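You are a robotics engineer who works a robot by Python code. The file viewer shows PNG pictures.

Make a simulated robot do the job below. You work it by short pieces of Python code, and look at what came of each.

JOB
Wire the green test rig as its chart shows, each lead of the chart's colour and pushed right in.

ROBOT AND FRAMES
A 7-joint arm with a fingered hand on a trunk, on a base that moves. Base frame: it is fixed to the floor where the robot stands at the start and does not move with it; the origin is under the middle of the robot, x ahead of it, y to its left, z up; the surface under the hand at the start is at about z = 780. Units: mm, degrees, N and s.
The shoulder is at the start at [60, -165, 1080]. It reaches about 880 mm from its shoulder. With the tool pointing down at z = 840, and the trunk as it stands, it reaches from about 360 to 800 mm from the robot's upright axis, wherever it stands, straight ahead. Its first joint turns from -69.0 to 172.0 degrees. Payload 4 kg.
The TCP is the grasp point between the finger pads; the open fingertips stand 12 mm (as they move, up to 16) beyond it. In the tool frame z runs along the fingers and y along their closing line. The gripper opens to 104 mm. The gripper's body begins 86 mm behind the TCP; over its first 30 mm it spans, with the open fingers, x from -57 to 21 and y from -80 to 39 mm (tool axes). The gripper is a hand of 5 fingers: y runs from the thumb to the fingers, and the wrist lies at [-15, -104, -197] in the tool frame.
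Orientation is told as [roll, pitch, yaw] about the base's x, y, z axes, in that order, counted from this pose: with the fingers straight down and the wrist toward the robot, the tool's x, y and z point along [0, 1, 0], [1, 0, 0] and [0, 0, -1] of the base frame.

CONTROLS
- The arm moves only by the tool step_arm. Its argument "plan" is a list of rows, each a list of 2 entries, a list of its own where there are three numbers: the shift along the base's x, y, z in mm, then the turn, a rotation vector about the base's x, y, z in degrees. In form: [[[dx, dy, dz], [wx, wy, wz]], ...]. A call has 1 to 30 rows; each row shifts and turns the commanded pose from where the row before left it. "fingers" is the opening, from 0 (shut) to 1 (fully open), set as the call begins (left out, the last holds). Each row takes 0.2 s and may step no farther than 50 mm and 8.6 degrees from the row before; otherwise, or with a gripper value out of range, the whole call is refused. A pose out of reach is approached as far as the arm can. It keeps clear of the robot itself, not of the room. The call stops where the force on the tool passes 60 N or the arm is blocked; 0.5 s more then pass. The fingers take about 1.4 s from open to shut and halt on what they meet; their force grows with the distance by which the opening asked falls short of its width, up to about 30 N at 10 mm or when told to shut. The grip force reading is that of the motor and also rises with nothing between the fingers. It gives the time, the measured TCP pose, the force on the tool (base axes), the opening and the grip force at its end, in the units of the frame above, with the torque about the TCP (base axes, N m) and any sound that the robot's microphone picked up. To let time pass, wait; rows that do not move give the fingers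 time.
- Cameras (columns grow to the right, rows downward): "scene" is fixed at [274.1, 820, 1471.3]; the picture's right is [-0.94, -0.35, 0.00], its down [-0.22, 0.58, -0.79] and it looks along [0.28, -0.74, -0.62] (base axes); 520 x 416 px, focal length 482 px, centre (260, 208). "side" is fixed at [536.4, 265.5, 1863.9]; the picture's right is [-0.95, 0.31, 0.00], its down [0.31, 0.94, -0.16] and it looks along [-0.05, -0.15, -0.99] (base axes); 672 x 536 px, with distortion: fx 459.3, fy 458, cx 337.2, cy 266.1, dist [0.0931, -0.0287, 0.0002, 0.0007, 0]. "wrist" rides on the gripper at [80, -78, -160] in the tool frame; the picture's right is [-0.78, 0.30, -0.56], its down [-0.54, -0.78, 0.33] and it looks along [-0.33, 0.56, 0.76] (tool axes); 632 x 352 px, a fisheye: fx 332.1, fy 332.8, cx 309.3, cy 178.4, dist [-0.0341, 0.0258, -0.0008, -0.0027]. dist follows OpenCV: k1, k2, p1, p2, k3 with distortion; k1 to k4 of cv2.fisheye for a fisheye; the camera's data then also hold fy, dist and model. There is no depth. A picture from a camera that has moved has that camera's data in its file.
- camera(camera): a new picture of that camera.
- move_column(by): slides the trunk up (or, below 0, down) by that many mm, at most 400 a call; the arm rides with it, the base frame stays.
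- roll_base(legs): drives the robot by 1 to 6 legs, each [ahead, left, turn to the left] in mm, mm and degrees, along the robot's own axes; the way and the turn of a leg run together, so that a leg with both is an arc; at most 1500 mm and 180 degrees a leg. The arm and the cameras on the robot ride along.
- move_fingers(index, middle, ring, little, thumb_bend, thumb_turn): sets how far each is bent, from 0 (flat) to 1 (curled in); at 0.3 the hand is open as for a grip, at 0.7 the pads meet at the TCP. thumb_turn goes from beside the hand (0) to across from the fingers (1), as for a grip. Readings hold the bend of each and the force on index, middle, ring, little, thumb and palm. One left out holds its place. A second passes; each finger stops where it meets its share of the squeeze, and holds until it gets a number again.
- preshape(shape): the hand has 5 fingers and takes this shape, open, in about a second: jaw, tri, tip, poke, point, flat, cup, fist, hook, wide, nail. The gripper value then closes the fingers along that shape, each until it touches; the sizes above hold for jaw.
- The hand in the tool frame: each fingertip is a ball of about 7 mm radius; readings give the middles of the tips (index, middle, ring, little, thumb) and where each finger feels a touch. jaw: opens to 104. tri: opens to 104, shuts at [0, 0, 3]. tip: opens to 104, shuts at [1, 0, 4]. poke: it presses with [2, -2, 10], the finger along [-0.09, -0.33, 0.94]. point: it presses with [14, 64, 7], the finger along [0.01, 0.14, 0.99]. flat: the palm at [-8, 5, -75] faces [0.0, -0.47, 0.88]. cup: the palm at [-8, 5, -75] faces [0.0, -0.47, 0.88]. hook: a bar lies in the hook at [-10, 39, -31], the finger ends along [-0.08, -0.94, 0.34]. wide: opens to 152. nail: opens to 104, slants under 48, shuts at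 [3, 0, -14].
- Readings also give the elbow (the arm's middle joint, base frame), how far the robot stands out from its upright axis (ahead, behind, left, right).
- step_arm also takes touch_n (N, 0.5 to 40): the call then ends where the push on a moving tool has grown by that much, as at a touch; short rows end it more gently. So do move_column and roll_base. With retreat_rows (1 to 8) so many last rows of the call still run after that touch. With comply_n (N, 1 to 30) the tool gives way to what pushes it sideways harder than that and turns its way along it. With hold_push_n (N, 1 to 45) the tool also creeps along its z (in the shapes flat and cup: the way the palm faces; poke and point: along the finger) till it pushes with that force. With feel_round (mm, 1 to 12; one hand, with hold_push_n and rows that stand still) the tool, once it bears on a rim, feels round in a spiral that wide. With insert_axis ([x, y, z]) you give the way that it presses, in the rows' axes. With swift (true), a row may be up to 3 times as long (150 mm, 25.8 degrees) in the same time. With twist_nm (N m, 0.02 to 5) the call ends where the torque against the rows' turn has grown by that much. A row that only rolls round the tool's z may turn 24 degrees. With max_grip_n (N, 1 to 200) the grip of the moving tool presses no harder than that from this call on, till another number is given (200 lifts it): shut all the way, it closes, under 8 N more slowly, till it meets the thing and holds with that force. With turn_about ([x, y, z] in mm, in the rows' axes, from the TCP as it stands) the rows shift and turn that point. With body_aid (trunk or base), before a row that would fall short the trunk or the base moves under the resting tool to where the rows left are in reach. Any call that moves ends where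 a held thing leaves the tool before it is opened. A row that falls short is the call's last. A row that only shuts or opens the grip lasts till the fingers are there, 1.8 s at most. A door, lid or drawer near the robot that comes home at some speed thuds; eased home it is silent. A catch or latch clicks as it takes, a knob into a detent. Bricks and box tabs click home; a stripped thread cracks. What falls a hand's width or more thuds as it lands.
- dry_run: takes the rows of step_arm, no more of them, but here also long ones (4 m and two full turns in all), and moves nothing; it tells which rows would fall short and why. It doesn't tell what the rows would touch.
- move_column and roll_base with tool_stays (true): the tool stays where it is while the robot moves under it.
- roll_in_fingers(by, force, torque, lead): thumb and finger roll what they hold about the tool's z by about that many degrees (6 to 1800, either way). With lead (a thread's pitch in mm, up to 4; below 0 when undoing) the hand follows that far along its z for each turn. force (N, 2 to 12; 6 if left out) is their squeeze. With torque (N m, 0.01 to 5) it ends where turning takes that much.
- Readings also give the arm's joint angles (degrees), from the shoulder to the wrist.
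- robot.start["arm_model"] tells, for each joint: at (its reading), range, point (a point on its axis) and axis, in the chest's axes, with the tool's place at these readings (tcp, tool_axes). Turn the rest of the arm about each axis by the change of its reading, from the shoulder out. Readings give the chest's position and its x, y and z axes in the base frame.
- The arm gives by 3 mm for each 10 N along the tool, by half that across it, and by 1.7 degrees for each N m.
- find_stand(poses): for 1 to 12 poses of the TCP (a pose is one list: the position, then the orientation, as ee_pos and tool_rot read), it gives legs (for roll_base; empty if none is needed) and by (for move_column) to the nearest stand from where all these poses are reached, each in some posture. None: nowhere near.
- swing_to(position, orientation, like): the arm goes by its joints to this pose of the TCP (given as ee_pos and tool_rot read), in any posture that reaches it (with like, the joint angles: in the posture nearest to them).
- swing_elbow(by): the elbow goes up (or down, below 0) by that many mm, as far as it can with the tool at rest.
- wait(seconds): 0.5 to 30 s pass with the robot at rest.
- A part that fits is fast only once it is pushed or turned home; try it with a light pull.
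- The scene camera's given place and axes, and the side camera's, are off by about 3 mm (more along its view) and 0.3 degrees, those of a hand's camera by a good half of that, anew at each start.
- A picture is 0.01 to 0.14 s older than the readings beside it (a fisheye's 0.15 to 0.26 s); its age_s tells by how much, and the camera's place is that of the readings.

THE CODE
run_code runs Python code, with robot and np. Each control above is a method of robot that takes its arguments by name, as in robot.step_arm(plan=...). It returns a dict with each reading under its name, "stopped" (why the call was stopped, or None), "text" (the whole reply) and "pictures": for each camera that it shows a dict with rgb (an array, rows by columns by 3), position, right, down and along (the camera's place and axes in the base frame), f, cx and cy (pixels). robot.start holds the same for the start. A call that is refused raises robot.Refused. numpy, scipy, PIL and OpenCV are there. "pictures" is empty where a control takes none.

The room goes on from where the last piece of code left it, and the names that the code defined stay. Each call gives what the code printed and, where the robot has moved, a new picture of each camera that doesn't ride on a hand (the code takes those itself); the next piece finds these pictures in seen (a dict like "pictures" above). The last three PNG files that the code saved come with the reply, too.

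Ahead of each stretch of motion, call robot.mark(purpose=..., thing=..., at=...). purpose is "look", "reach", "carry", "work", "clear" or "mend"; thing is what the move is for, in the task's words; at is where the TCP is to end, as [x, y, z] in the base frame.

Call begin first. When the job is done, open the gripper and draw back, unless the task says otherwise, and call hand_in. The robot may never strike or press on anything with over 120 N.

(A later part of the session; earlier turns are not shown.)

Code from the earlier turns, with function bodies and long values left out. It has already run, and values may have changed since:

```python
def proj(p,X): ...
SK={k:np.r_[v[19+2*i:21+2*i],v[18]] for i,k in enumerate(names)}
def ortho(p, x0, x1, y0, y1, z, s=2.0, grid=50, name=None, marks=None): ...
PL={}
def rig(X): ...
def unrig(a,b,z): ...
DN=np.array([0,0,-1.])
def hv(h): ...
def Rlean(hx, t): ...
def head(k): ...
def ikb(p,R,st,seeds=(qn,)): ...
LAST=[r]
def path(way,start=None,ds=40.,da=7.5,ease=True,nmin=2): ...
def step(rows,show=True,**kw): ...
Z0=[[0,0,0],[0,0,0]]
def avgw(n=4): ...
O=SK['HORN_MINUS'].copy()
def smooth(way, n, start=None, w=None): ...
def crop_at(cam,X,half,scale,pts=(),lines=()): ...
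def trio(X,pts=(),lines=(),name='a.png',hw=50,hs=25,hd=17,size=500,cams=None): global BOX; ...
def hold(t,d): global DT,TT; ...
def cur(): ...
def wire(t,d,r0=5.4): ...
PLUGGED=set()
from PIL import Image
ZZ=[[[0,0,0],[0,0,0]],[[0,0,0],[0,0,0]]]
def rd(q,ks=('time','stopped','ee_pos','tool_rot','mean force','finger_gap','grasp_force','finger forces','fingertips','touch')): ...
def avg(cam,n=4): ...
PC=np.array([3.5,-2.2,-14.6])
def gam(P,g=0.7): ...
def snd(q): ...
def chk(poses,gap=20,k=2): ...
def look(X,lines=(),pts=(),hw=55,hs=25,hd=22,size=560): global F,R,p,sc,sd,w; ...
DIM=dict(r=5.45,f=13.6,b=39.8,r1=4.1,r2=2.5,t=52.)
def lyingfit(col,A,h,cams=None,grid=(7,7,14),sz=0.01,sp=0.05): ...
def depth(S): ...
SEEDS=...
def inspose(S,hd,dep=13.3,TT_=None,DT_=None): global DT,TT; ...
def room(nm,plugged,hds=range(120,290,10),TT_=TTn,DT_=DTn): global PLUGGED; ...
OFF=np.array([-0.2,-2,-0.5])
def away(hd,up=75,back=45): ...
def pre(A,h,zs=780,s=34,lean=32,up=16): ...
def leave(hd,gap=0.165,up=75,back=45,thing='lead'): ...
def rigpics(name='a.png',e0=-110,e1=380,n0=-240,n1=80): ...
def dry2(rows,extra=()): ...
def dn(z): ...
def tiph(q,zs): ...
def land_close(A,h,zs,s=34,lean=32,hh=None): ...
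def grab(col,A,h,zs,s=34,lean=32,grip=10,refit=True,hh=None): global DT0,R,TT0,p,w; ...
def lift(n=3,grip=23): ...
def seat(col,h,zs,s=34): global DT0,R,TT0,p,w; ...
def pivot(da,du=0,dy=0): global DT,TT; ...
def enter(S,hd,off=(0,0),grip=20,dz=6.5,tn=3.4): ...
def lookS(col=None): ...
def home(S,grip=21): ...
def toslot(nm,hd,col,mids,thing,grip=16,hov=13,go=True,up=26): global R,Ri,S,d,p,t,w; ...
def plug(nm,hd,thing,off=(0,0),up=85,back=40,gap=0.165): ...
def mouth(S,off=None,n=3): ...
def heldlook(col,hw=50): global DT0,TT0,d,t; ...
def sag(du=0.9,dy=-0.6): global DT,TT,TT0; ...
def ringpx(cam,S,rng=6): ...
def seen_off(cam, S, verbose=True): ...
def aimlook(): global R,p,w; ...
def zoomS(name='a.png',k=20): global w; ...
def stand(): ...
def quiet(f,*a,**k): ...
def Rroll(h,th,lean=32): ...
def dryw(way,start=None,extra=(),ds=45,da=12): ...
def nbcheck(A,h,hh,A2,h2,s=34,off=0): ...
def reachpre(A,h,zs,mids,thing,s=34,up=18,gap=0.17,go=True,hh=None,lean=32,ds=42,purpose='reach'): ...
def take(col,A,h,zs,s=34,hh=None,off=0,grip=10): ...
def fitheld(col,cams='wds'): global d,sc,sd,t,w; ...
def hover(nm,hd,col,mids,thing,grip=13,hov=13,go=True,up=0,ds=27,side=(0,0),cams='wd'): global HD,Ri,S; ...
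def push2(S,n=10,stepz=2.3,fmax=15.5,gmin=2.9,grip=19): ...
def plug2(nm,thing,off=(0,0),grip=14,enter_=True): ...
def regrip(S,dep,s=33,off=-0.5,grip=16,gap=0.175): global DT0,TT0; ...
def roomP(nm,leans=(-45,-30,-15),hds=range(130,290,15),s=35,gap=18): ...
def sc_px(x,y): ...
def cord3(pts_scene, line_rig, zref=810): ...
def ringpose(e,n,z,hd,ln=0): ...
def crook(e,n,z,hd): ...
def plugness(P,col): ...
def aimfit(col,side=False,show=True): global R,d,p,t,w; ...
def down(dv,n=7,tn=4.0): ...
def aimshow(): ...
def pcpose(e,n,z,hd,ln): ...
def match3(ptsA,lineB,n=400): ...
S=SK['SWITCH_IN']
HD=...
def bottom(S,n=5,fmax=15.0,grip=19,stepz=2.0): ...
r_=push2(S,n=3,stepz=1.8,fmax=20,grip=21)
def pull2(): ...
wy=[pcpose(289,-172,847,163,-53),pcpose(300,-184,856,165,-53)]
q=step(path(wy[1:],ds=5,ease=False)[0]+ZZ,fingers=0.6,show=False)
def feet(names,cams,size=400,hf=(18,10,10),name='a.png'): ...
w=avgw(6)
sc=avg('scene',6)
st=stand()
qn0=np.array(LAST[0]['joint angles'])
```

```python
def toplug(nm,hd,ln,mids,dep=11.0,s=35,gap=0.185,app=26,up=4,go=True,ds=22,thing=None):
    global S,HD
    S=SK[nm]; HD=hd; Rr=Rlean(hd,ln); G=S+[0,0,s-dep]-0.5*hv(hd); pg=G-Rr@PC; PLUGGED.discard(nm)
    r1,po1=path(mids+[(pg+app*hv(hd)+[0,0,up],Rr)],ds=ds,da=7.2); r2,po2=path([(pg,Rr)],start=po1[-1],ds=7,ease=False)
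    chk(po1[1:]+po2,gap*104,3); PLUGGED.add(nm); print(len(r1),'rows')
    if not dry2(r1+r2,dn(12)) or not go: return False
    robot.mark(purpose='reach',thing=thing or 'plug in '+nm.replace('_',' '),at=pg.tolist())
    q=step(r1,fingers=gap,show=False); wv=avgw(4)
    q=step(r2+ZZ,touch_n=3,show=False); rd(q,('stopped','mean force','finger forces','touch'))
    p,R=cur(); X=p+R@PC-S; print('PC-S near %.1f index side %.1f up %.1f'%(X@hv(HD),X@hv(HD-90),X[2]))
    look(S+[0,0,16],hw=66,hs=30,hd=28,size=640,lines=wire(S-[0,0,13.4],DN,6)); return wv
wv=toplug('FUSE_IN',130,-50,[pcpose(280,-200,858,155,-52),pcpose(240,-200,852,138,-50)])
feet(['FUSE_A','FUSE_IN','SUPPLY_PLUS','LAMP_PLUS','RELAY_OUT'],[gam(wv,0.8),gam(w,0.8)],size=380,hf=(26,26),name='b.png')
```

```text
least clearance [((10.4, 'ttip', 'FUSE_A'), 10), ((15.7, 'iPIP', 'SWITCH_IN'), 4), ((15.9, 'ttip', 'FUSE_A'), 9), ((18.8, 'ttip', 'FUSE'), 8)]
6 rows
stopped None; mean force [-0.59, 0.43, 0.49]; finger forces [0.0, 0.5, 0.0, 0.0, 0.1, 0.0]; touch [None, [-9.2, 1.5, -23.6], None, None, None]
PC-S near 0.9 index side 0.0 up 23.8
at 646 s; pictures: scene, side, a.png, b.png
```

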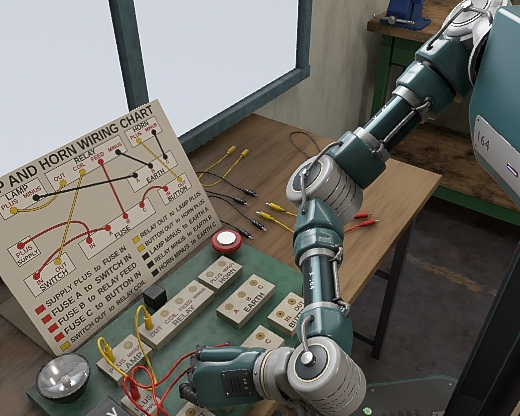

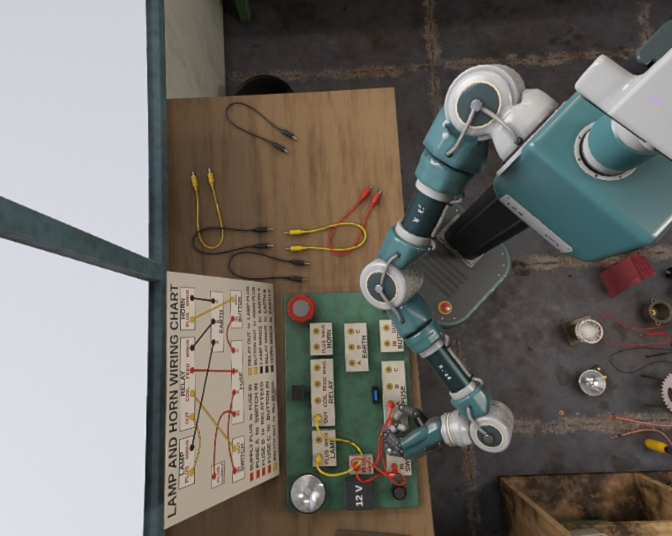

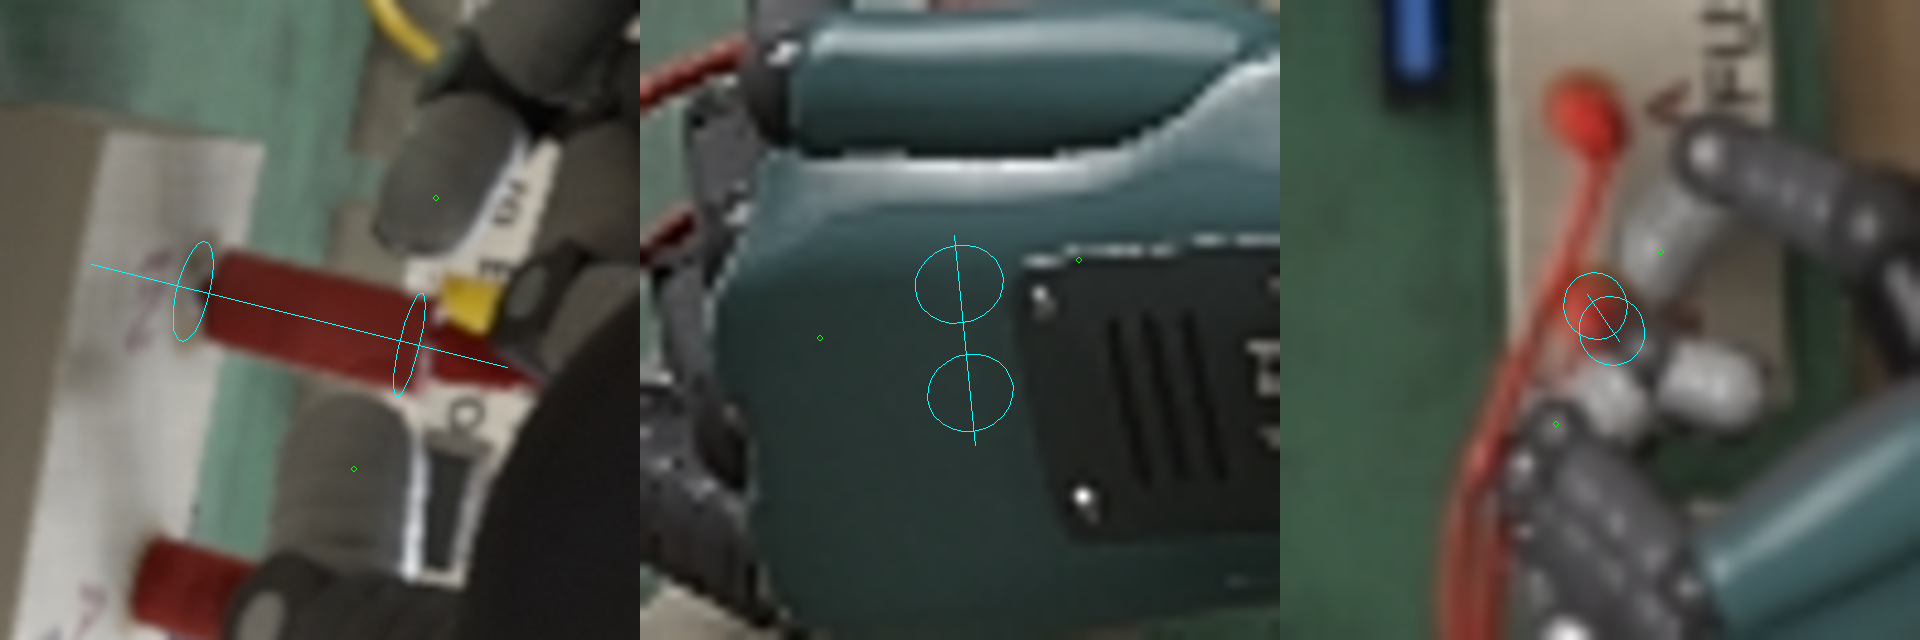

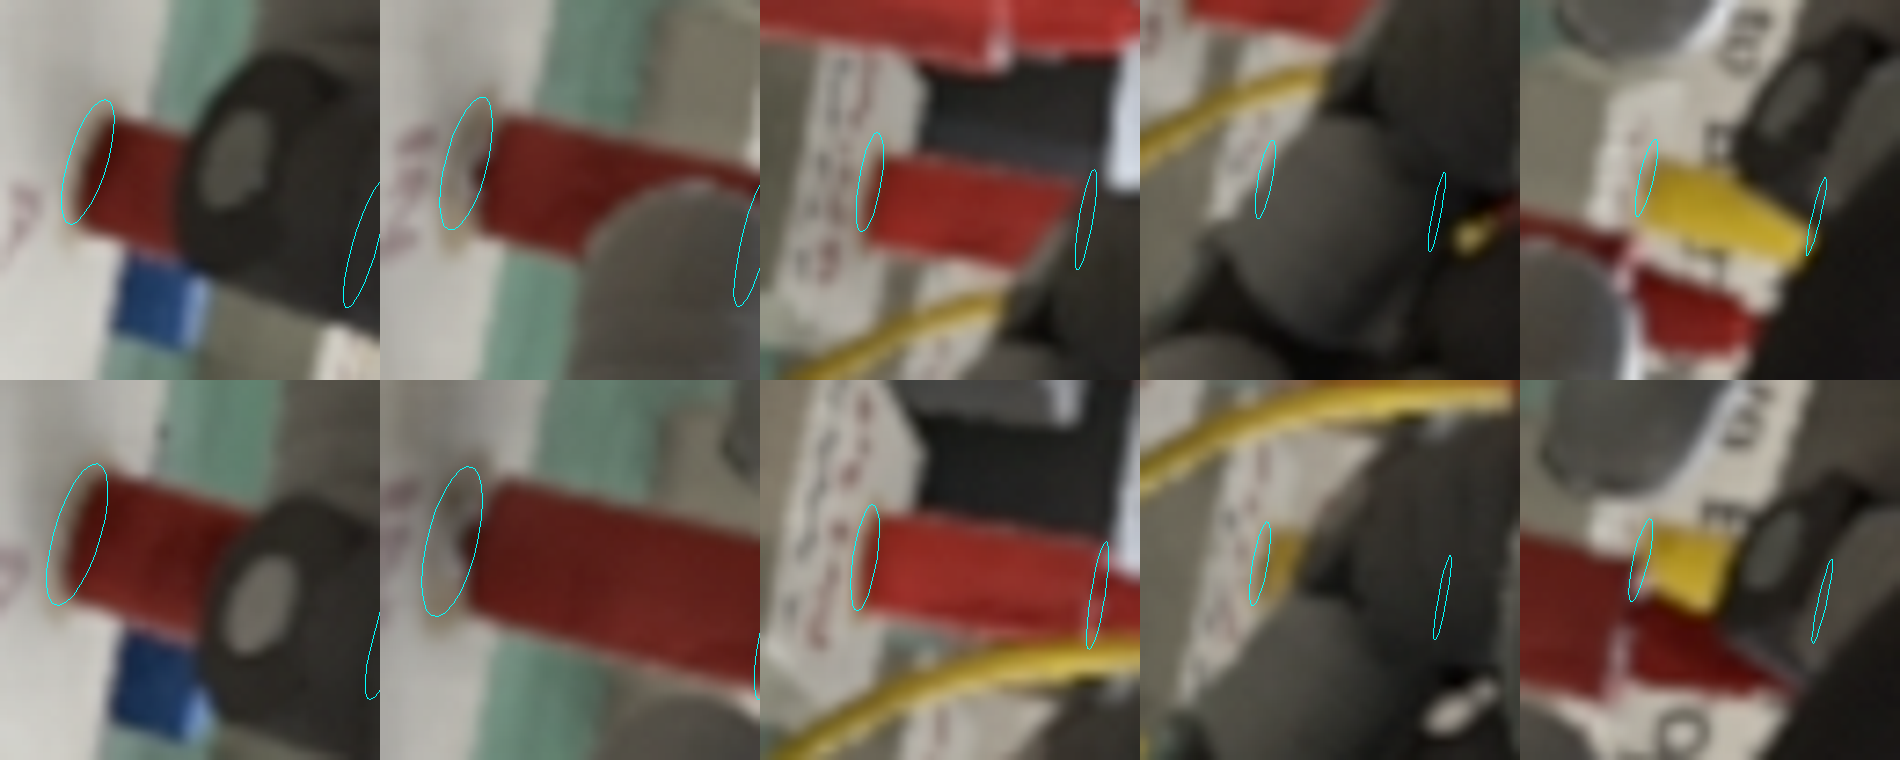

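```python
robot.mark(purpose='work',thing='red lead plug in FUSE IN',at=(cur()[0]-[0,0,2.5]).tolist())
q=step([[(-1.2*hv(HD)).tolist(),[0,0,0]]]+[Z0]*3,fingers=0.0,max_grip_n=16,show=False); rd(q,('ee_pos','mean force','finger_gap','grasp_force','finger forces','fingertips','touch'))
hold(S-[0,0,11.2],DN)
if q['finger_gap']>3.5:
    q=step(dn(2.0)*2+ZZ,show=False,max_grip_n=19); print(q['mean force'],q['finger_gap'],snd(q))
    bottom(S,n=6,fmax=16.5,grip=20,stepz=2.2)
look(S+[0,0,14],hw=60,hs=35,hd=30,size=640,lines=wire(S-[0,0,13.4],DN,6))
```

```text
ee_pos [489.8, 455.5, 836.0]; mean force [-0.36, 2.04, 0.52]; finger_gap 6.9; grasp_force 15.7; finger forces [14.3, 0.0, 0.0, 0.0, 12.7, 0.0]; fingertips [[2.9, 8.7, -13.6], [-8.8, -4.8, -51.6], [-24.8, -6.7, -58.9], [-35.6, -7.5, -65.8], [3.0, -12.4, -15.4]]; touch [[4.8, 5.0, -11.3], None, None, None, [3.4, -7.0, -15.3]]
[-0.06, 2.94, 4.9] 6.0 []
  on: depth 12.8 [0.12, 1.91, 10.29] 6.4 []
  on: depth 12.5 [-1.35, 0.3, 10.42] 6.4 []
  on: depth 15.3 [-1.09, 0.36, 13.64] 6.6 []
  on: depth 15.1 [-1.54, 0.36, 14.5] 7.0 []
  on: depth 18.9 [-1.28, 0.33, 17.28] 7.1 []
at 652 s; pictures: scene, side, a.png
```

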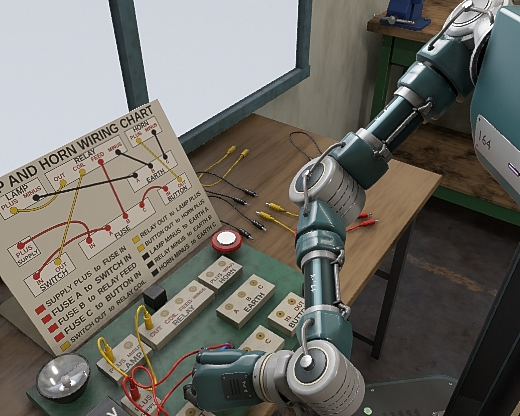

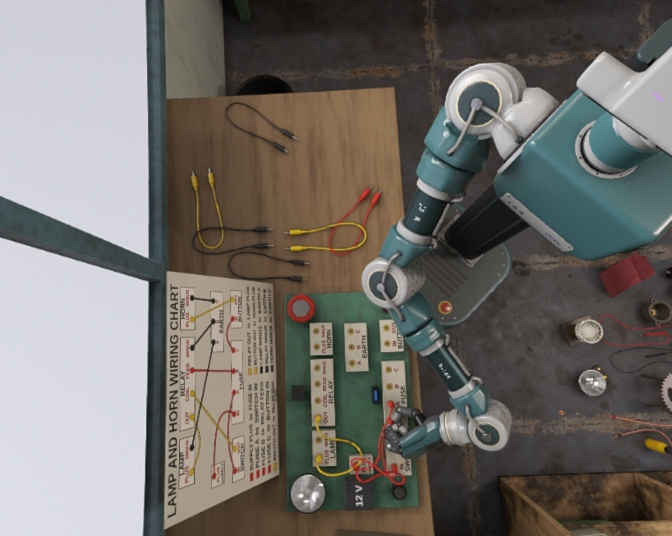

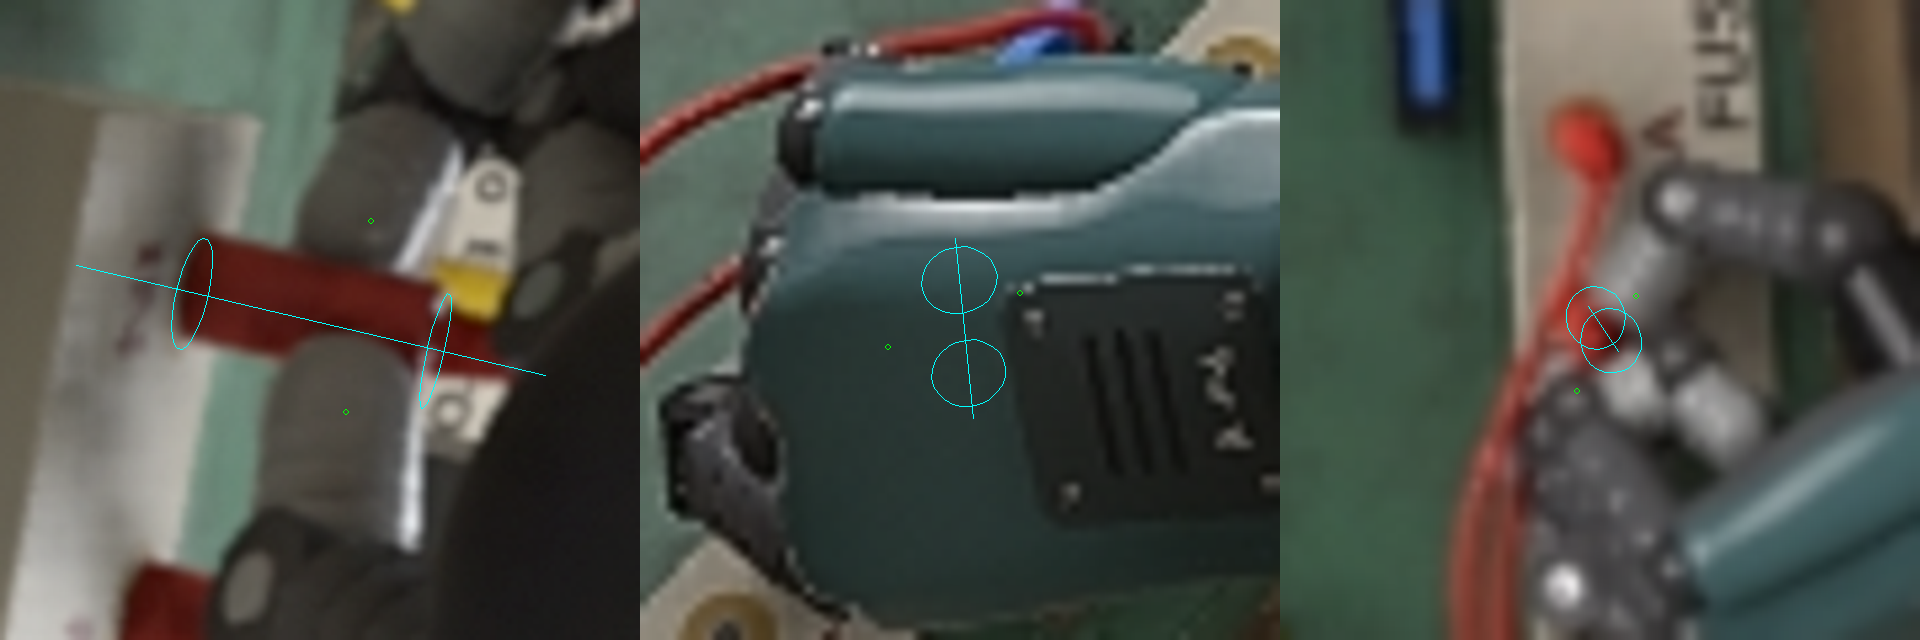

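```python
q=pull2()
sd=avg('side',5); sc=avg('scene',4)
ortho(sd,300,800,-330,200,786,s=2.0,grid=50,name='a.png')
for k in PL: print(k,PL[k][0].round(1),round(head(k)),rig(PL[k][0]).round())
print(O,SK['EARTH_A'])
```

```text
pull [-0.91, 2.33, -3.35] 5.0 depth 13.2 []
Y1a [580.1 -16.3 786. ] -17 [-237.   73.  786.]
Y1b [590.1  23.2 786. ] -17 [-196.   71.  786.]
K1a [545.2  75.3 786. ] 156 [-159.   13.  786.]
K1b [562.6 111.4 786. ] 156 [-119.   20.  786.]
K2a [602.2 -32.  786. ] 164 [-246.   98.  786.]
K2b [613.    6.3 786. ] 165 [-206.   98.  786.]
R1a [ 520.  -118.2  786. ] 178 [-352.   43.  786.]
R1b [519.8 -79.4 786. ] -178 [-315.   32.  786.]
R2a [349.9 -73.1 786. ] -139 [-356. -133.  786.]
R2b [322.8 -42.7 786. ] -139 [-335. -167.  786.]
R3a [ 310.3 -134.4  786. ] 168 [-426. -153.  786.]
R3b [315.  -95.6 786. ] 169 [-388. -160.  786.]
R4a [ 268.2 -224.7  786. ] -178 [-525. -168.  786.]
R4b [ 264.1 -186.3  786. ] -177 [-489. -183.  786.]
K3a [ 478.7 -231.7  786. ] 132 [-472.   36.  786.]
K3b [ 508.8 -203.5  786. ] 130 [-437.   57.  786.]
Y2a [ 585.3 -190.   786. ] 102 [-402.  126.  786.]
Y2b [ 624.  -181.1  786. ] 103 [-383.  161.  786.]
Y3a [ 745.4 -229.8  786. ] -97 [-396.  291.  786.]
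Y3b [ 705.4 -226.7  786. ] -96 [-404.  252.  786.]
[577.05 231.68 819.55] [522.38 323.09 819.55]
at 656 s; pictures: scene, side, a.png
```

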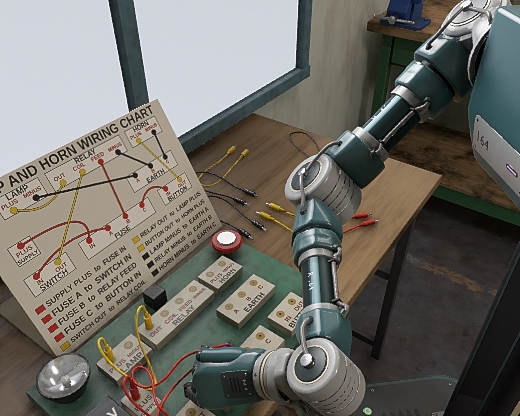

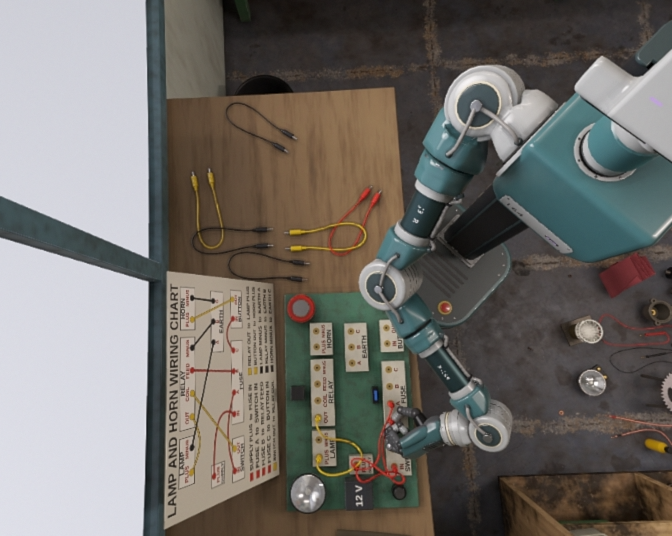

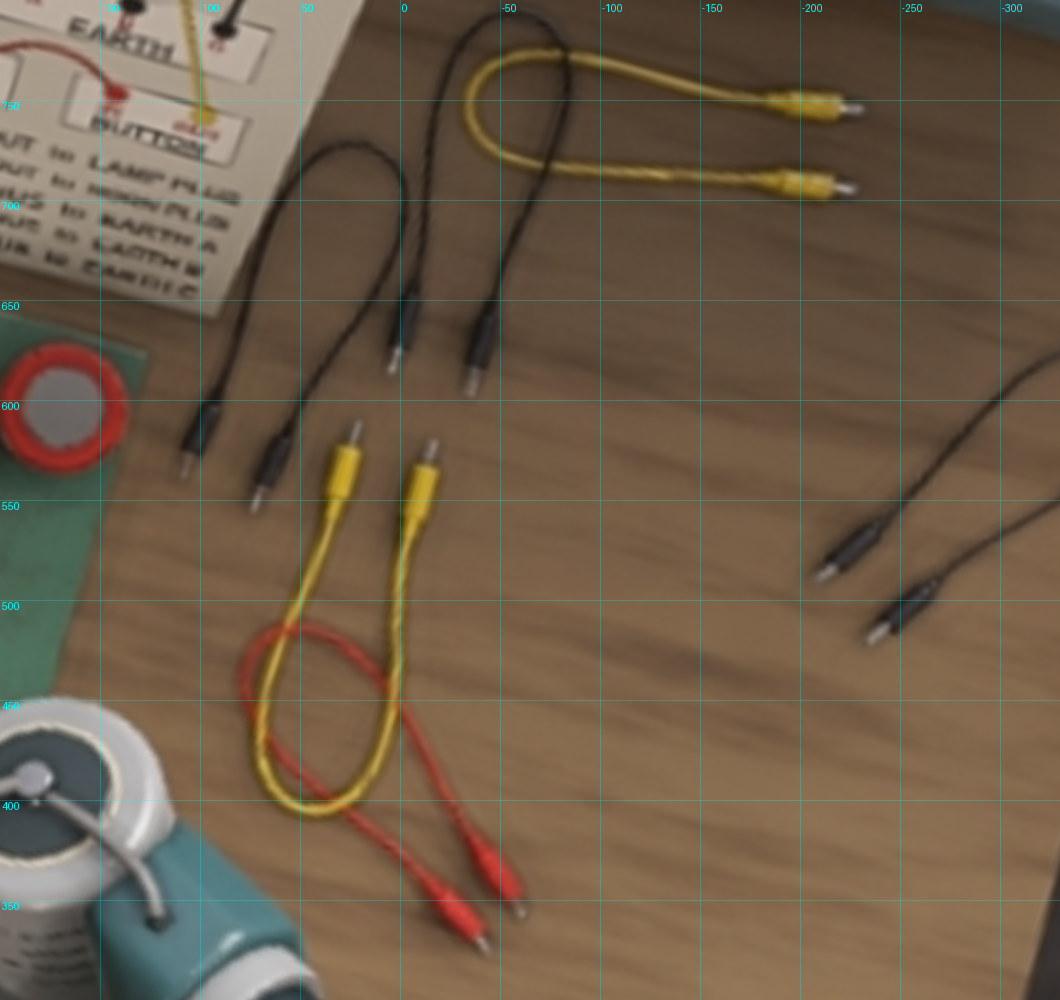

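```python
st=stand(); print(st); am=robot.start['arm_model']; print([ (j['range']) for j in (am['joints'] if 'joints' in am else am)] if not isinstance(am,dict) or 'joints' in am else am)
for tipxy in ((452,62),(410,80)):
  for ln in (32,55):
    out=[]
    for hd in (175,200,225,250):
        Rr=Rlean(hd,ln); pp=np.r_[tipxy,1128]+42*hv(hd); q_,m=ikb(pp,Rr,st,SEEDS); out.append('%d: %.0f %s'%(hd,m,np.round(q_).astype(int)))
    print(tipxy,ln); print('   '+'\n   '.join(out))
```

```text
[87.4, 117.6, 28.2, 1221.0]
{'at': [116.72, 2.25, -74.03, 107.83, 84.56, -107.76, 103.29], 'range': [[-66.0, 170.0], [-23.0, 147.0], [-147.0, 147.0], [2.0, 144.0], [-164.0, 164.0], [-115.0, 115.0], [-172.0, 172.0]], 'point': [[57.6, -94.4, 0.1], [57.6, -164.4, 0.1], [148.5, -168.4, 46.2], [358.9, -158.4, 158.8], [338.5, -58.4, 180.4], [260.3, 143.2, 204.6], [293.6, 143.3, 160.8]], 'axis': [[0.0, -1.0, 0.0006], [0.4517, -0.0005, -0.8922], [0.8915, -0.039, 0.4513], [-0.4439, -0.2744, 0.853], [-0.3592, 0.9266, 0.1111], [0.7751, 0.2299, 0.5885], [0.6046, 0.0006, -0.7966]], 'slides': [False, False, False, False, False, False, False], 'tcp': [365.4, 158.4, 7.7], 'tool_axes': [[-0.0004, 1.0, 0.0005], [1.0, 0.0004, 0.0035], [0.0035, 0.0005, -1.0]]}
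(452, 62) 32
   175: 13 [ 79  99 -66 131 141 -74 -16]
   200: 21 [ 60  87 -47 123 143 -92 -29]
   225: 10 [  92   78  -80  119  145 -105  -43]
   250: 1 [ 107   69  -98  117  144 -114  -61]
(452, 62) 55
   175: 10 [ 71  95 -71 121 154 -79 -17]
   200: 14 [  50   78  -44  114  150 -100  -18]
   225: 4 [  90   70  -89  111  152 -111  -33]
   250: -2 [ 109   58 -113  111  149 -115  -52]
(410, 80) 32
   175: 5 [ 77 100 -63 139 141 -69 -11]
   200: 12 [ 75  88 -61 132 144 -85 -24]
   225: 16 [ 88  77 -75 127 146 -99 -37]
   250: 7 [ 103   67  -93  124  147 -108  -54]
(410, 80) 55
   175: 10 [ 70  97 -70 130 154 -72 -15]
   200: 14 [ 44  79 -38 123 150 -94 -14]
   225: 10 [  85   70  -83  119  152 -105  -27]
   250: 1 [ 101   58 -102  118  151 -114  -42]
at 656 s; pictures: none, as the robot has not moved
```

```python
PLUGGED.add('FUSE_IN')
A=PL['K2a'][0]+OFF; h=head('K2a'); nbcheck(A,h,h,PL['K2b'][0]+OFF,head('K2b'))
p,R=cur()
mids=[(p+20*hv(130)+[0,0,6],R),(p+42*hv(140)+[0,0,70],Rlean(135,-42)),(np.array([500,260,965.]),Rlean(152,0)),(np.array([590,40,905.]),Rlean(162,26))]
reachpre(A,h,780,mids,'black lead',go=False)
for r_ in room('EARTH_A',PLUGGED): print(r_)
```

```text
itip s 34 side -25.4; iDIP s 36 side -12.4; iPIP s 44 side 0.4; mPIP s 56 side -6.8; ttip s 33 side -56.4; tIP s 36 side -79.5; 
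least clearance [((7.7, 'ttip', 'FUSE_IN'), 0), ((18.7, 'itip', 'table'), 19), ((23.9, 'itip', 'FUSE_IN'), 1)]
20 rows; landed [(0.7, 'itip', 'table'), (0.9, 'ttip', 'table'), (2.5, 'lPIP', 'table'), (4.2, 'iDIP', 'table')]
(120, 12.1, 11.9, 'ttip/EARTH')
(130, 12.1, 11.9, 'ttip/EARTH')
(140, 12.1, 11.9, 'ttip/EARTH')
(150, 12.1, 11.9, 'ttip/EARTH')
(160, 12.1, 11.9, 'ttip/EARTH')
(170, 12.1, 11.9, 'ttip/EARTH')
(180, 12.1, 11.9, 'ttip/EARTH')
(190, 11.0, 11.0, 'cam/button')
(200, 12.1, 11.9, 'ttip/EARTH')
(210, 12.1, 11.9, 'ttip/EARTH')
(220, 12.1, 11.9, 'ttip/EARTH')
(230, 12.1, 11.9, 'ttip/EARTH')
(240, 12.1, 11.9, 'ttip/EARTH')
(250, 12.1, 11.9, 'ttip/EARTH')
(260, -1.9, -1.9, 'cam/horn')
(270, -9.5, -9.5, 'cam/horn')
(280, -5.7, -5.7, 'cam/horn')
at 656 s; pictures: scene, side
```

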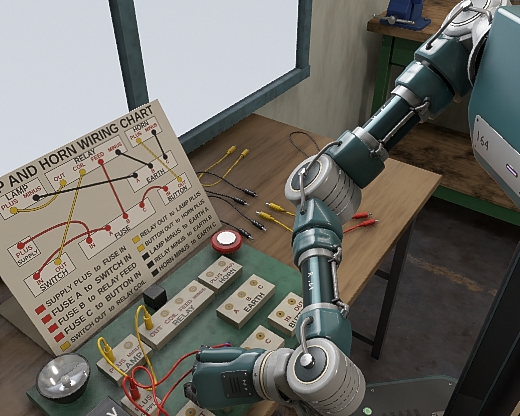

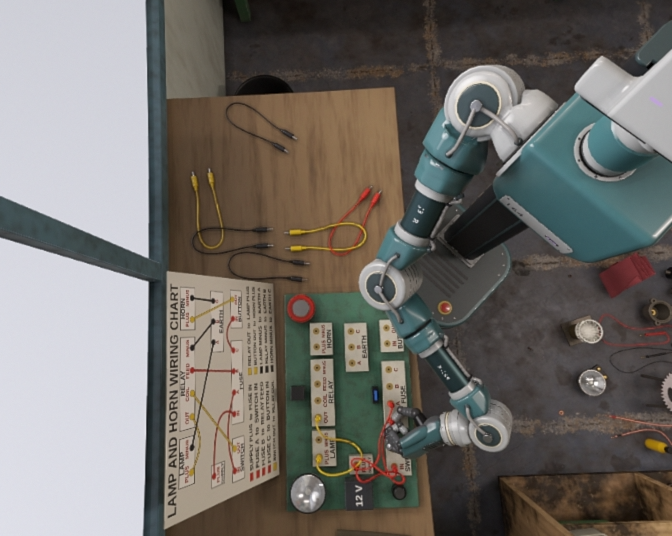

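```python
robot.mark(purpose='clear',thing='red lead plug in FUSE IN',at=mids[1][0].tolist())
q=step([[[0,0,-1.2],[0,0,0]]],fingers=0.175,show=False)
ok=reachpre(A,h,780,mids,'black lead',gap=0.175)
w=avgw(4); sd=avg('side',3); sc=avg('scene',3)
A,h=lyingfit('K',A,h,[w],grid=(5,5,8)); print(A,h)
look(A-22*hv(h),lines=wire(A,hv(h),6),size=620)
feet(['FUSE_A','FUSE_IN','SUPPLY_PLUS','LAMP_PLUS','RELAY_OUT'],[sc],size=380,hf=(17,),name='b.png')
```

```text
least clearance [((7.6, 'ttip', 'FUSE_IN'), 0), ((18.7, 'itip', 'table'), 19), ((23.3, 'itip', 'FUSE_IN'), 1)]
20 rows; landed [(0.7, 'itip', 'table'), (0.9, 'ttip', 'table'), (2.5, 'lPIP', 'table'), (4.2, 'iDIP', 'table')]
time 661.4; stopped None; ee_pos [631.5, -42.1, 792.8]; tool_rot [32.4, -0.2, 73.7]; mean force [-0.1, -0.06, 0.01]; finger_gap 18.6; joint angles [20.0, 63.6, -34.4, 61.2, 121.7, -78.4, -62.8]
edges [8] rms 0.30 x [-0.11 -0.7   0.79 -0.   -0.  ] sd [10.    0.17  0.59  0.01  0.05]
[601.77 -35.08 785.5 ] 164.66507475342135
at 661 s; pictures: scene, side, a.png, b.png
```

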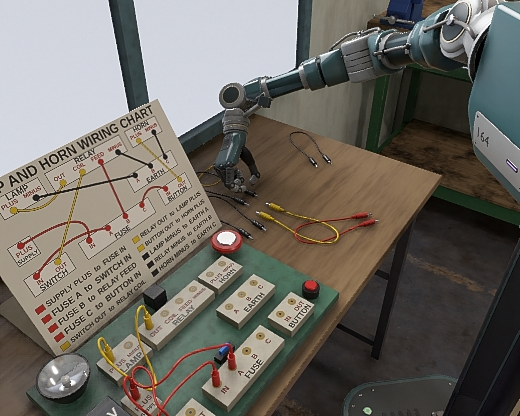

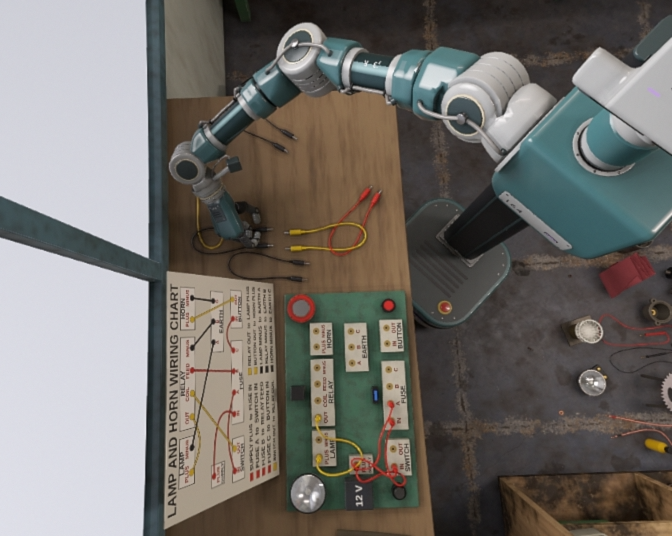

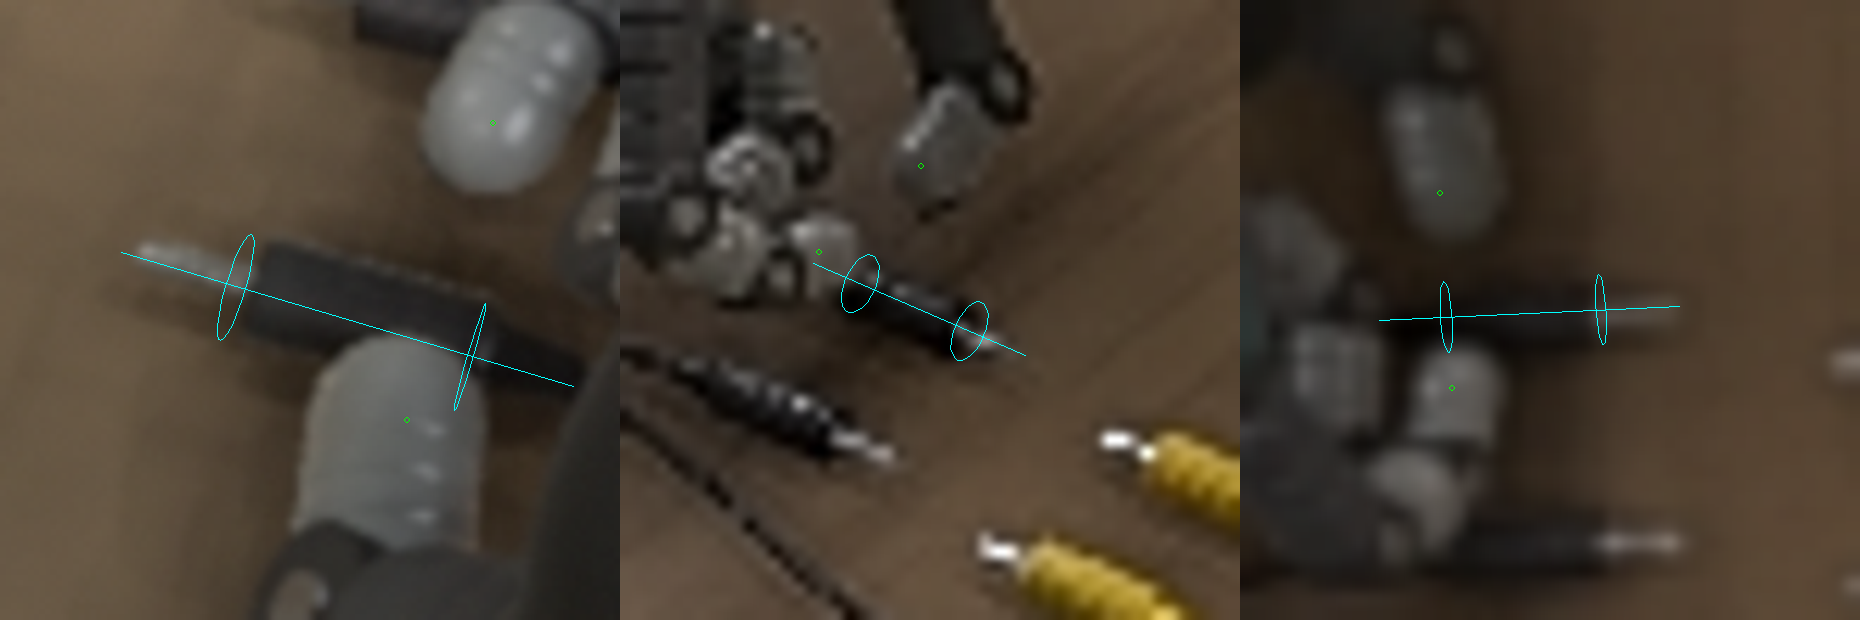

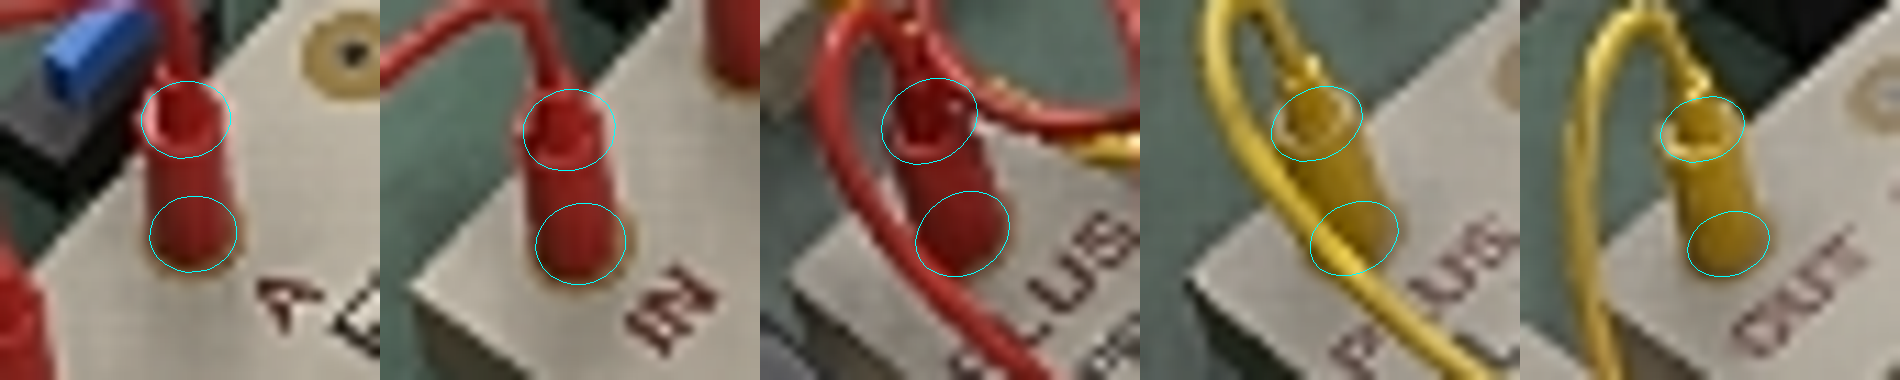

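```python
c=proj(w,A-27*hv(h))[0].astype(int); print(w['rgb'][c[1]-16:c[1]+14:2,c[0]-8])
```

```text
[[61 50 37]
 [57 52 45]
 [28 27 25]
 [27 27 26]
 [28 28 28]
 [29 29 29]
 [33 31 31]
 [29 28 26]
 [22 21 19]
 [18 16 14]
 [20 17 14]
 [34 27 22]
 [31 24 16]
 [32 25 17]
 [33 26 18]]
at 661 s; pictures: none, as the robot has not moved
```

```python
def plugness(P,col):
    I=P['rgb'].astype(float)+4; r,g,b=I[...,0],I[...,1],I[...,2]
    if col=='R': return np.clip((r-np.maximum(g,b)-0.9*np.maximum(g-b,0))/(r+12),0,1)
    if col=='Y': return np.clip((np.minimum(r,g*1.15)-b-1.2*np.maximum(r-g*1.25,0))/(r+20),0,1)
    lum=I.mean(2); sat=(I.max(2)-I.min(2))/(I.max(2)+4)
    return 0.75*np.clip(1.12-sat/0.40,0,1)*np.clip(np.log(125/lum)/np.log(125/36),0,1)
w=avgw(8); A,h=lyingfit('K',A,h,[w],grid=(5,3,6)); print(A,h,DIM)
M=dict(w); M['rgb']=np.repeat((plugness(w,'K')*330).clip(0,255).astype(np.uint8)[...,None],3,2)
trio(A-22*hv(h),lines=wire(A,hv(h),6),hw=55,hs=55,cams=(gam(w,0.7),M),size=700)
```

```text
edges [15] rms 0.51 x [-2.48  0.98 -0.26  0.   -0.  ] sd [0.12 0.11 0.56 0.01 0.05]
[604.45 -34.67 785.5 ] 164.4002079638078 {'r': 6.0, 'f': 13.6, 'b': 40.3, 'r1': 4.5, 'r2': 2.8, 't': 53.0}
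at 661 s; pictures: a.png
```

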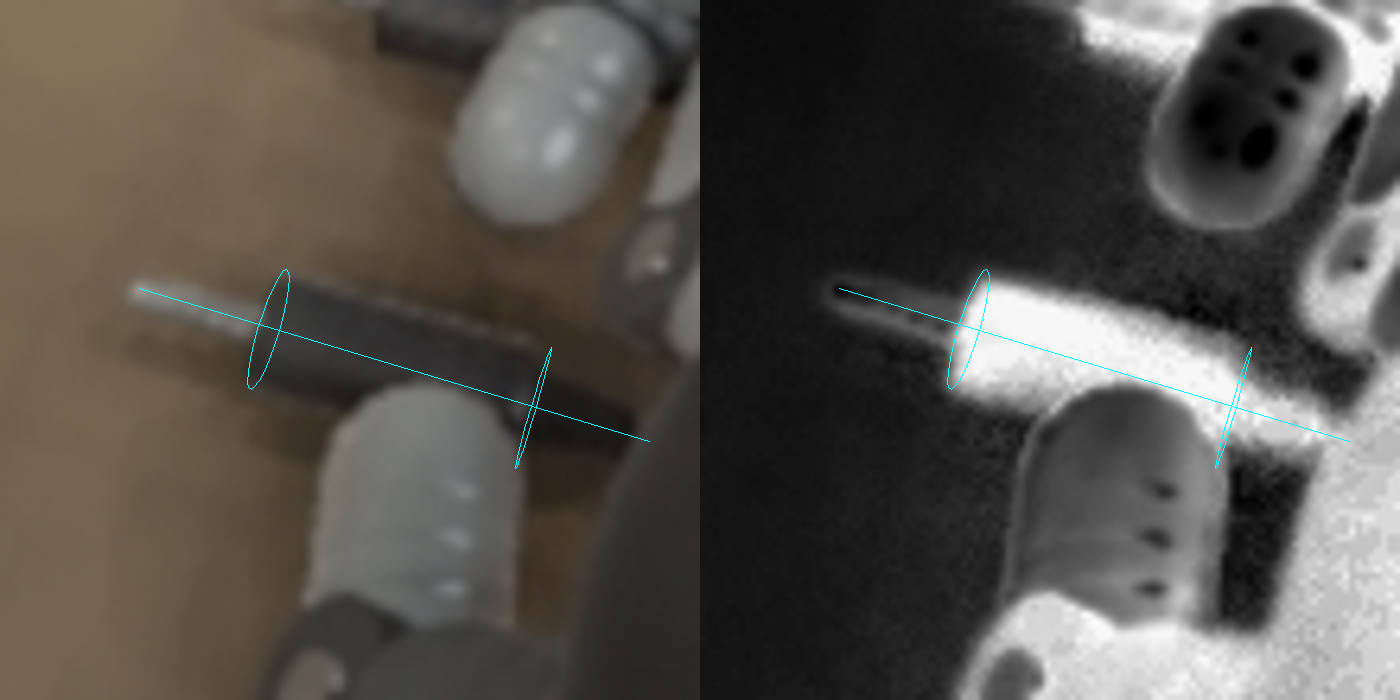

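```python
A,h=take('K',A,h,780)
S=SK['EARTH_A']; HD=165
TIP=unrig(-210,-160,780); u=(S-TIP)*[1,1,0]; u/=np.linalg.norm(u)
def hangway(first,TIP,S,hdl=215,lnl=48,zt=1170):
    u=(S-TIP)*[1,1,0]; u/=np.linalg.norm(u); B=TIP*[1,1,0]+40*hv(hdl)
    return first+[(B+[0,0,zt],Rlean(hdl,lnl))],B,u
wy1,B,u=hangway([(np.array([626,-32,900.]),Rlean(168,38)),(np.array([610,0,1080.]),Rlean(177,46)),(np.array([585,5,1165.]),Rlean(185,48))],TIP,S)
ph,Ri=inspose(S,HD,-13)
wy2=[(B+5*u+[0,0,1130],Rlean(214,46)),(B+75*u+[0,0,1090],Rlean(205,30)),(B+175*u+[0,0,1020],Rlean(190,0)),(ph-25*u+[0,0,70],Rlean(172,-42)),(ph+[0,0,25],Ri),(ph,Ri)]
ok,dd,n_=dryw(wy1+wy2); print(ok,dd['text'][:500])
rows,poses=path(wy1+wy2,ds=30,da=7); chk(poses[3:],7); print(len(rows))
```

```text
landed True tip heights [15.0, 15.4] [0.0, -0.2, 0.7] [2.2, 0.0, 0.0, 0.0, 0.1, 0.1] [[-3.0, 34.1, -18.7], None, None, None, None]
landed True tip heights [6.9, 8.2] [0.2, 0.7, 0.8] [0.4, 0.0, 0.0, 0.0, 0.1, 0.2] [[-2.8, 19.3, -8.7], None, None, None, None]
ee_pos [631.1, -40.1, 773.7]; mean force [0.25, -0.34, 2.71]; finger_gap 6.6; grasp_force 10.3; finger forces [9.1, 0.1, 0.0, 0.0, 9.7, 0.1]; fingertips [[4.3, 9.2, -13.7], [-9.2, -3.2, -57.6], [-25.0, -6.0, -64.3], [-36.8, -6.2, -70.2], [2.8, -13.4, -15.5]]; touch [[3.0, 4.6, -12.3], None, None, None, [2.2, -7.9, -12.9]]
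tips [7.6, 8.3]
edges [19] rms 0.65 x [ 0.99 -0.79  4.71 -0.04  0.  ] sd [0.15 0.16 0.56 0.3  0.7 ]
TT [32.08 -5.03  5.58] DT [ 0.85 -0.08  0.52] s 35.0
True every row is in reach
fingertips at the last pose, as now bent (base frame): [[523.0, 335.0, 867.0], [490.0, 330.0, 900.0], [492.0, 325.0, 916.0], [492.0, 324.0, 930.0], [515.0, 314.0, 867.0]]
least clearance [((40.1, 'ttip', 'EARTH'), 47), ((49.9, 'ttip', 'EARTH'), 46), ((54.6, 'lPIP', 'table'), 0)]
50
at 667 s; pictures: scene, side, a.png
```

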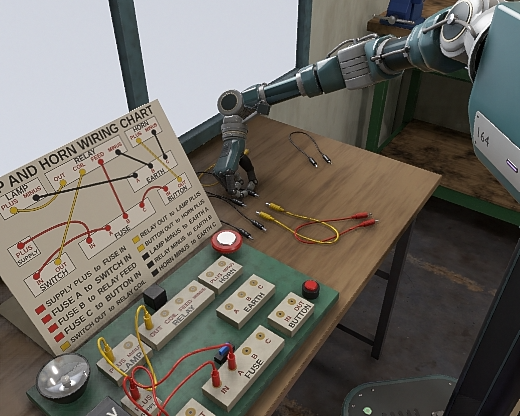

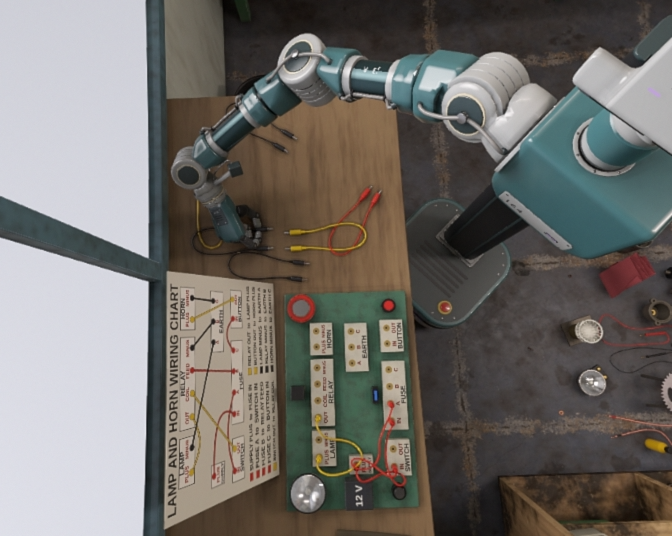

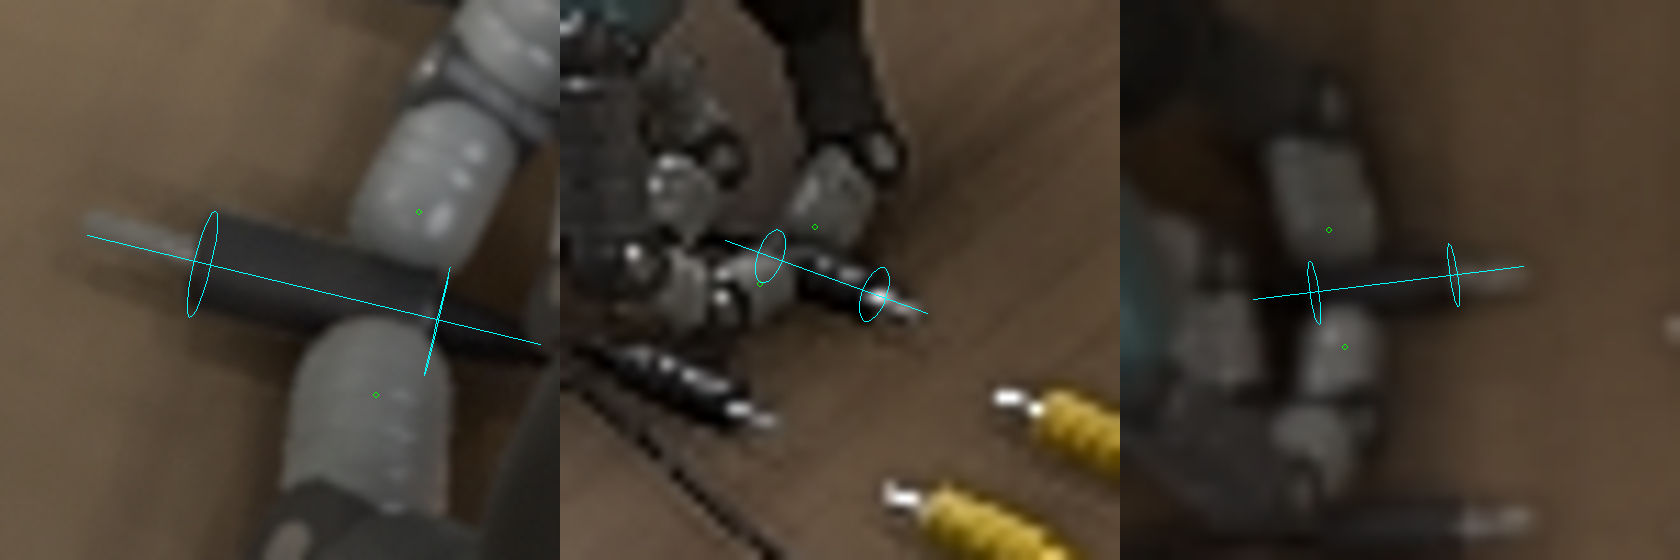

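```python
sag()
p,R=cur()
r1=smooth(wy1[:3],12,start=(p,R),w=0.75); r2=smooth(wy1[3:],12,start=wy1[2],w=0.9); r3=smooth(wy2[:5],22,start=wy1[3],w=0.6); print(len(r1),len(r2),len(r3))
robot.mark(purpose='carry',thing='black lead to EARTH A',at=inspose(S,HD)[0].tolist())
q=step(r1+r2,max_grip_n=13,show=False); hs_=(robot.camera(camera='side')['pictures']['side'],robot.camera(camera='scene')['pictures']['scene']); q1=q
if not q['stopped'] and q['finger_gap']>3: q=step(r3+ZZ,show=False)
rd(q1,('time','stopped','ee_pos','finger_gap')); rd(q,('time','stopped','ee_pos','finger_gap','mean force'))
I=Image.new('RGB',(1192,536)); I.paste(Image.fromarray(hs_[0]['rgb']),(0,0)); I.paste(Image.fromarray(hs_[1]['rgb']),(672,0)); I.save('c.png')
aimfit('K'); rigpics('b.png',e0=-280,e1=210)
```

```text
15 12 24
time 673.1; stopped None; ee_pos [332.6, 51.8, 1171.0]; finger_gap 5.1
time 679.2; stopped None; ee_pos [535.7, 323.5, 887.9]; finger_gap 4.7; mean force [-0.1, 0.29, -0.3]
edges [14] rms 0.75 x [-15.45   0.67   1.01   0.83  -1.07] sd [3.02 1.45 0.21 0.68 0.33]
held: TT [35.88 -6.25 -1.32] a 16.2 b -3.6
ring seen: side -0.2 along -3.8 score 0.25 | tip-S [-7.71  2.73 37.38] | side as seen -3.4, along by model -7.4, along if touching 150.9 | tilt 16
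at 679 s; pictures: scene, side, c.png, b.png
```

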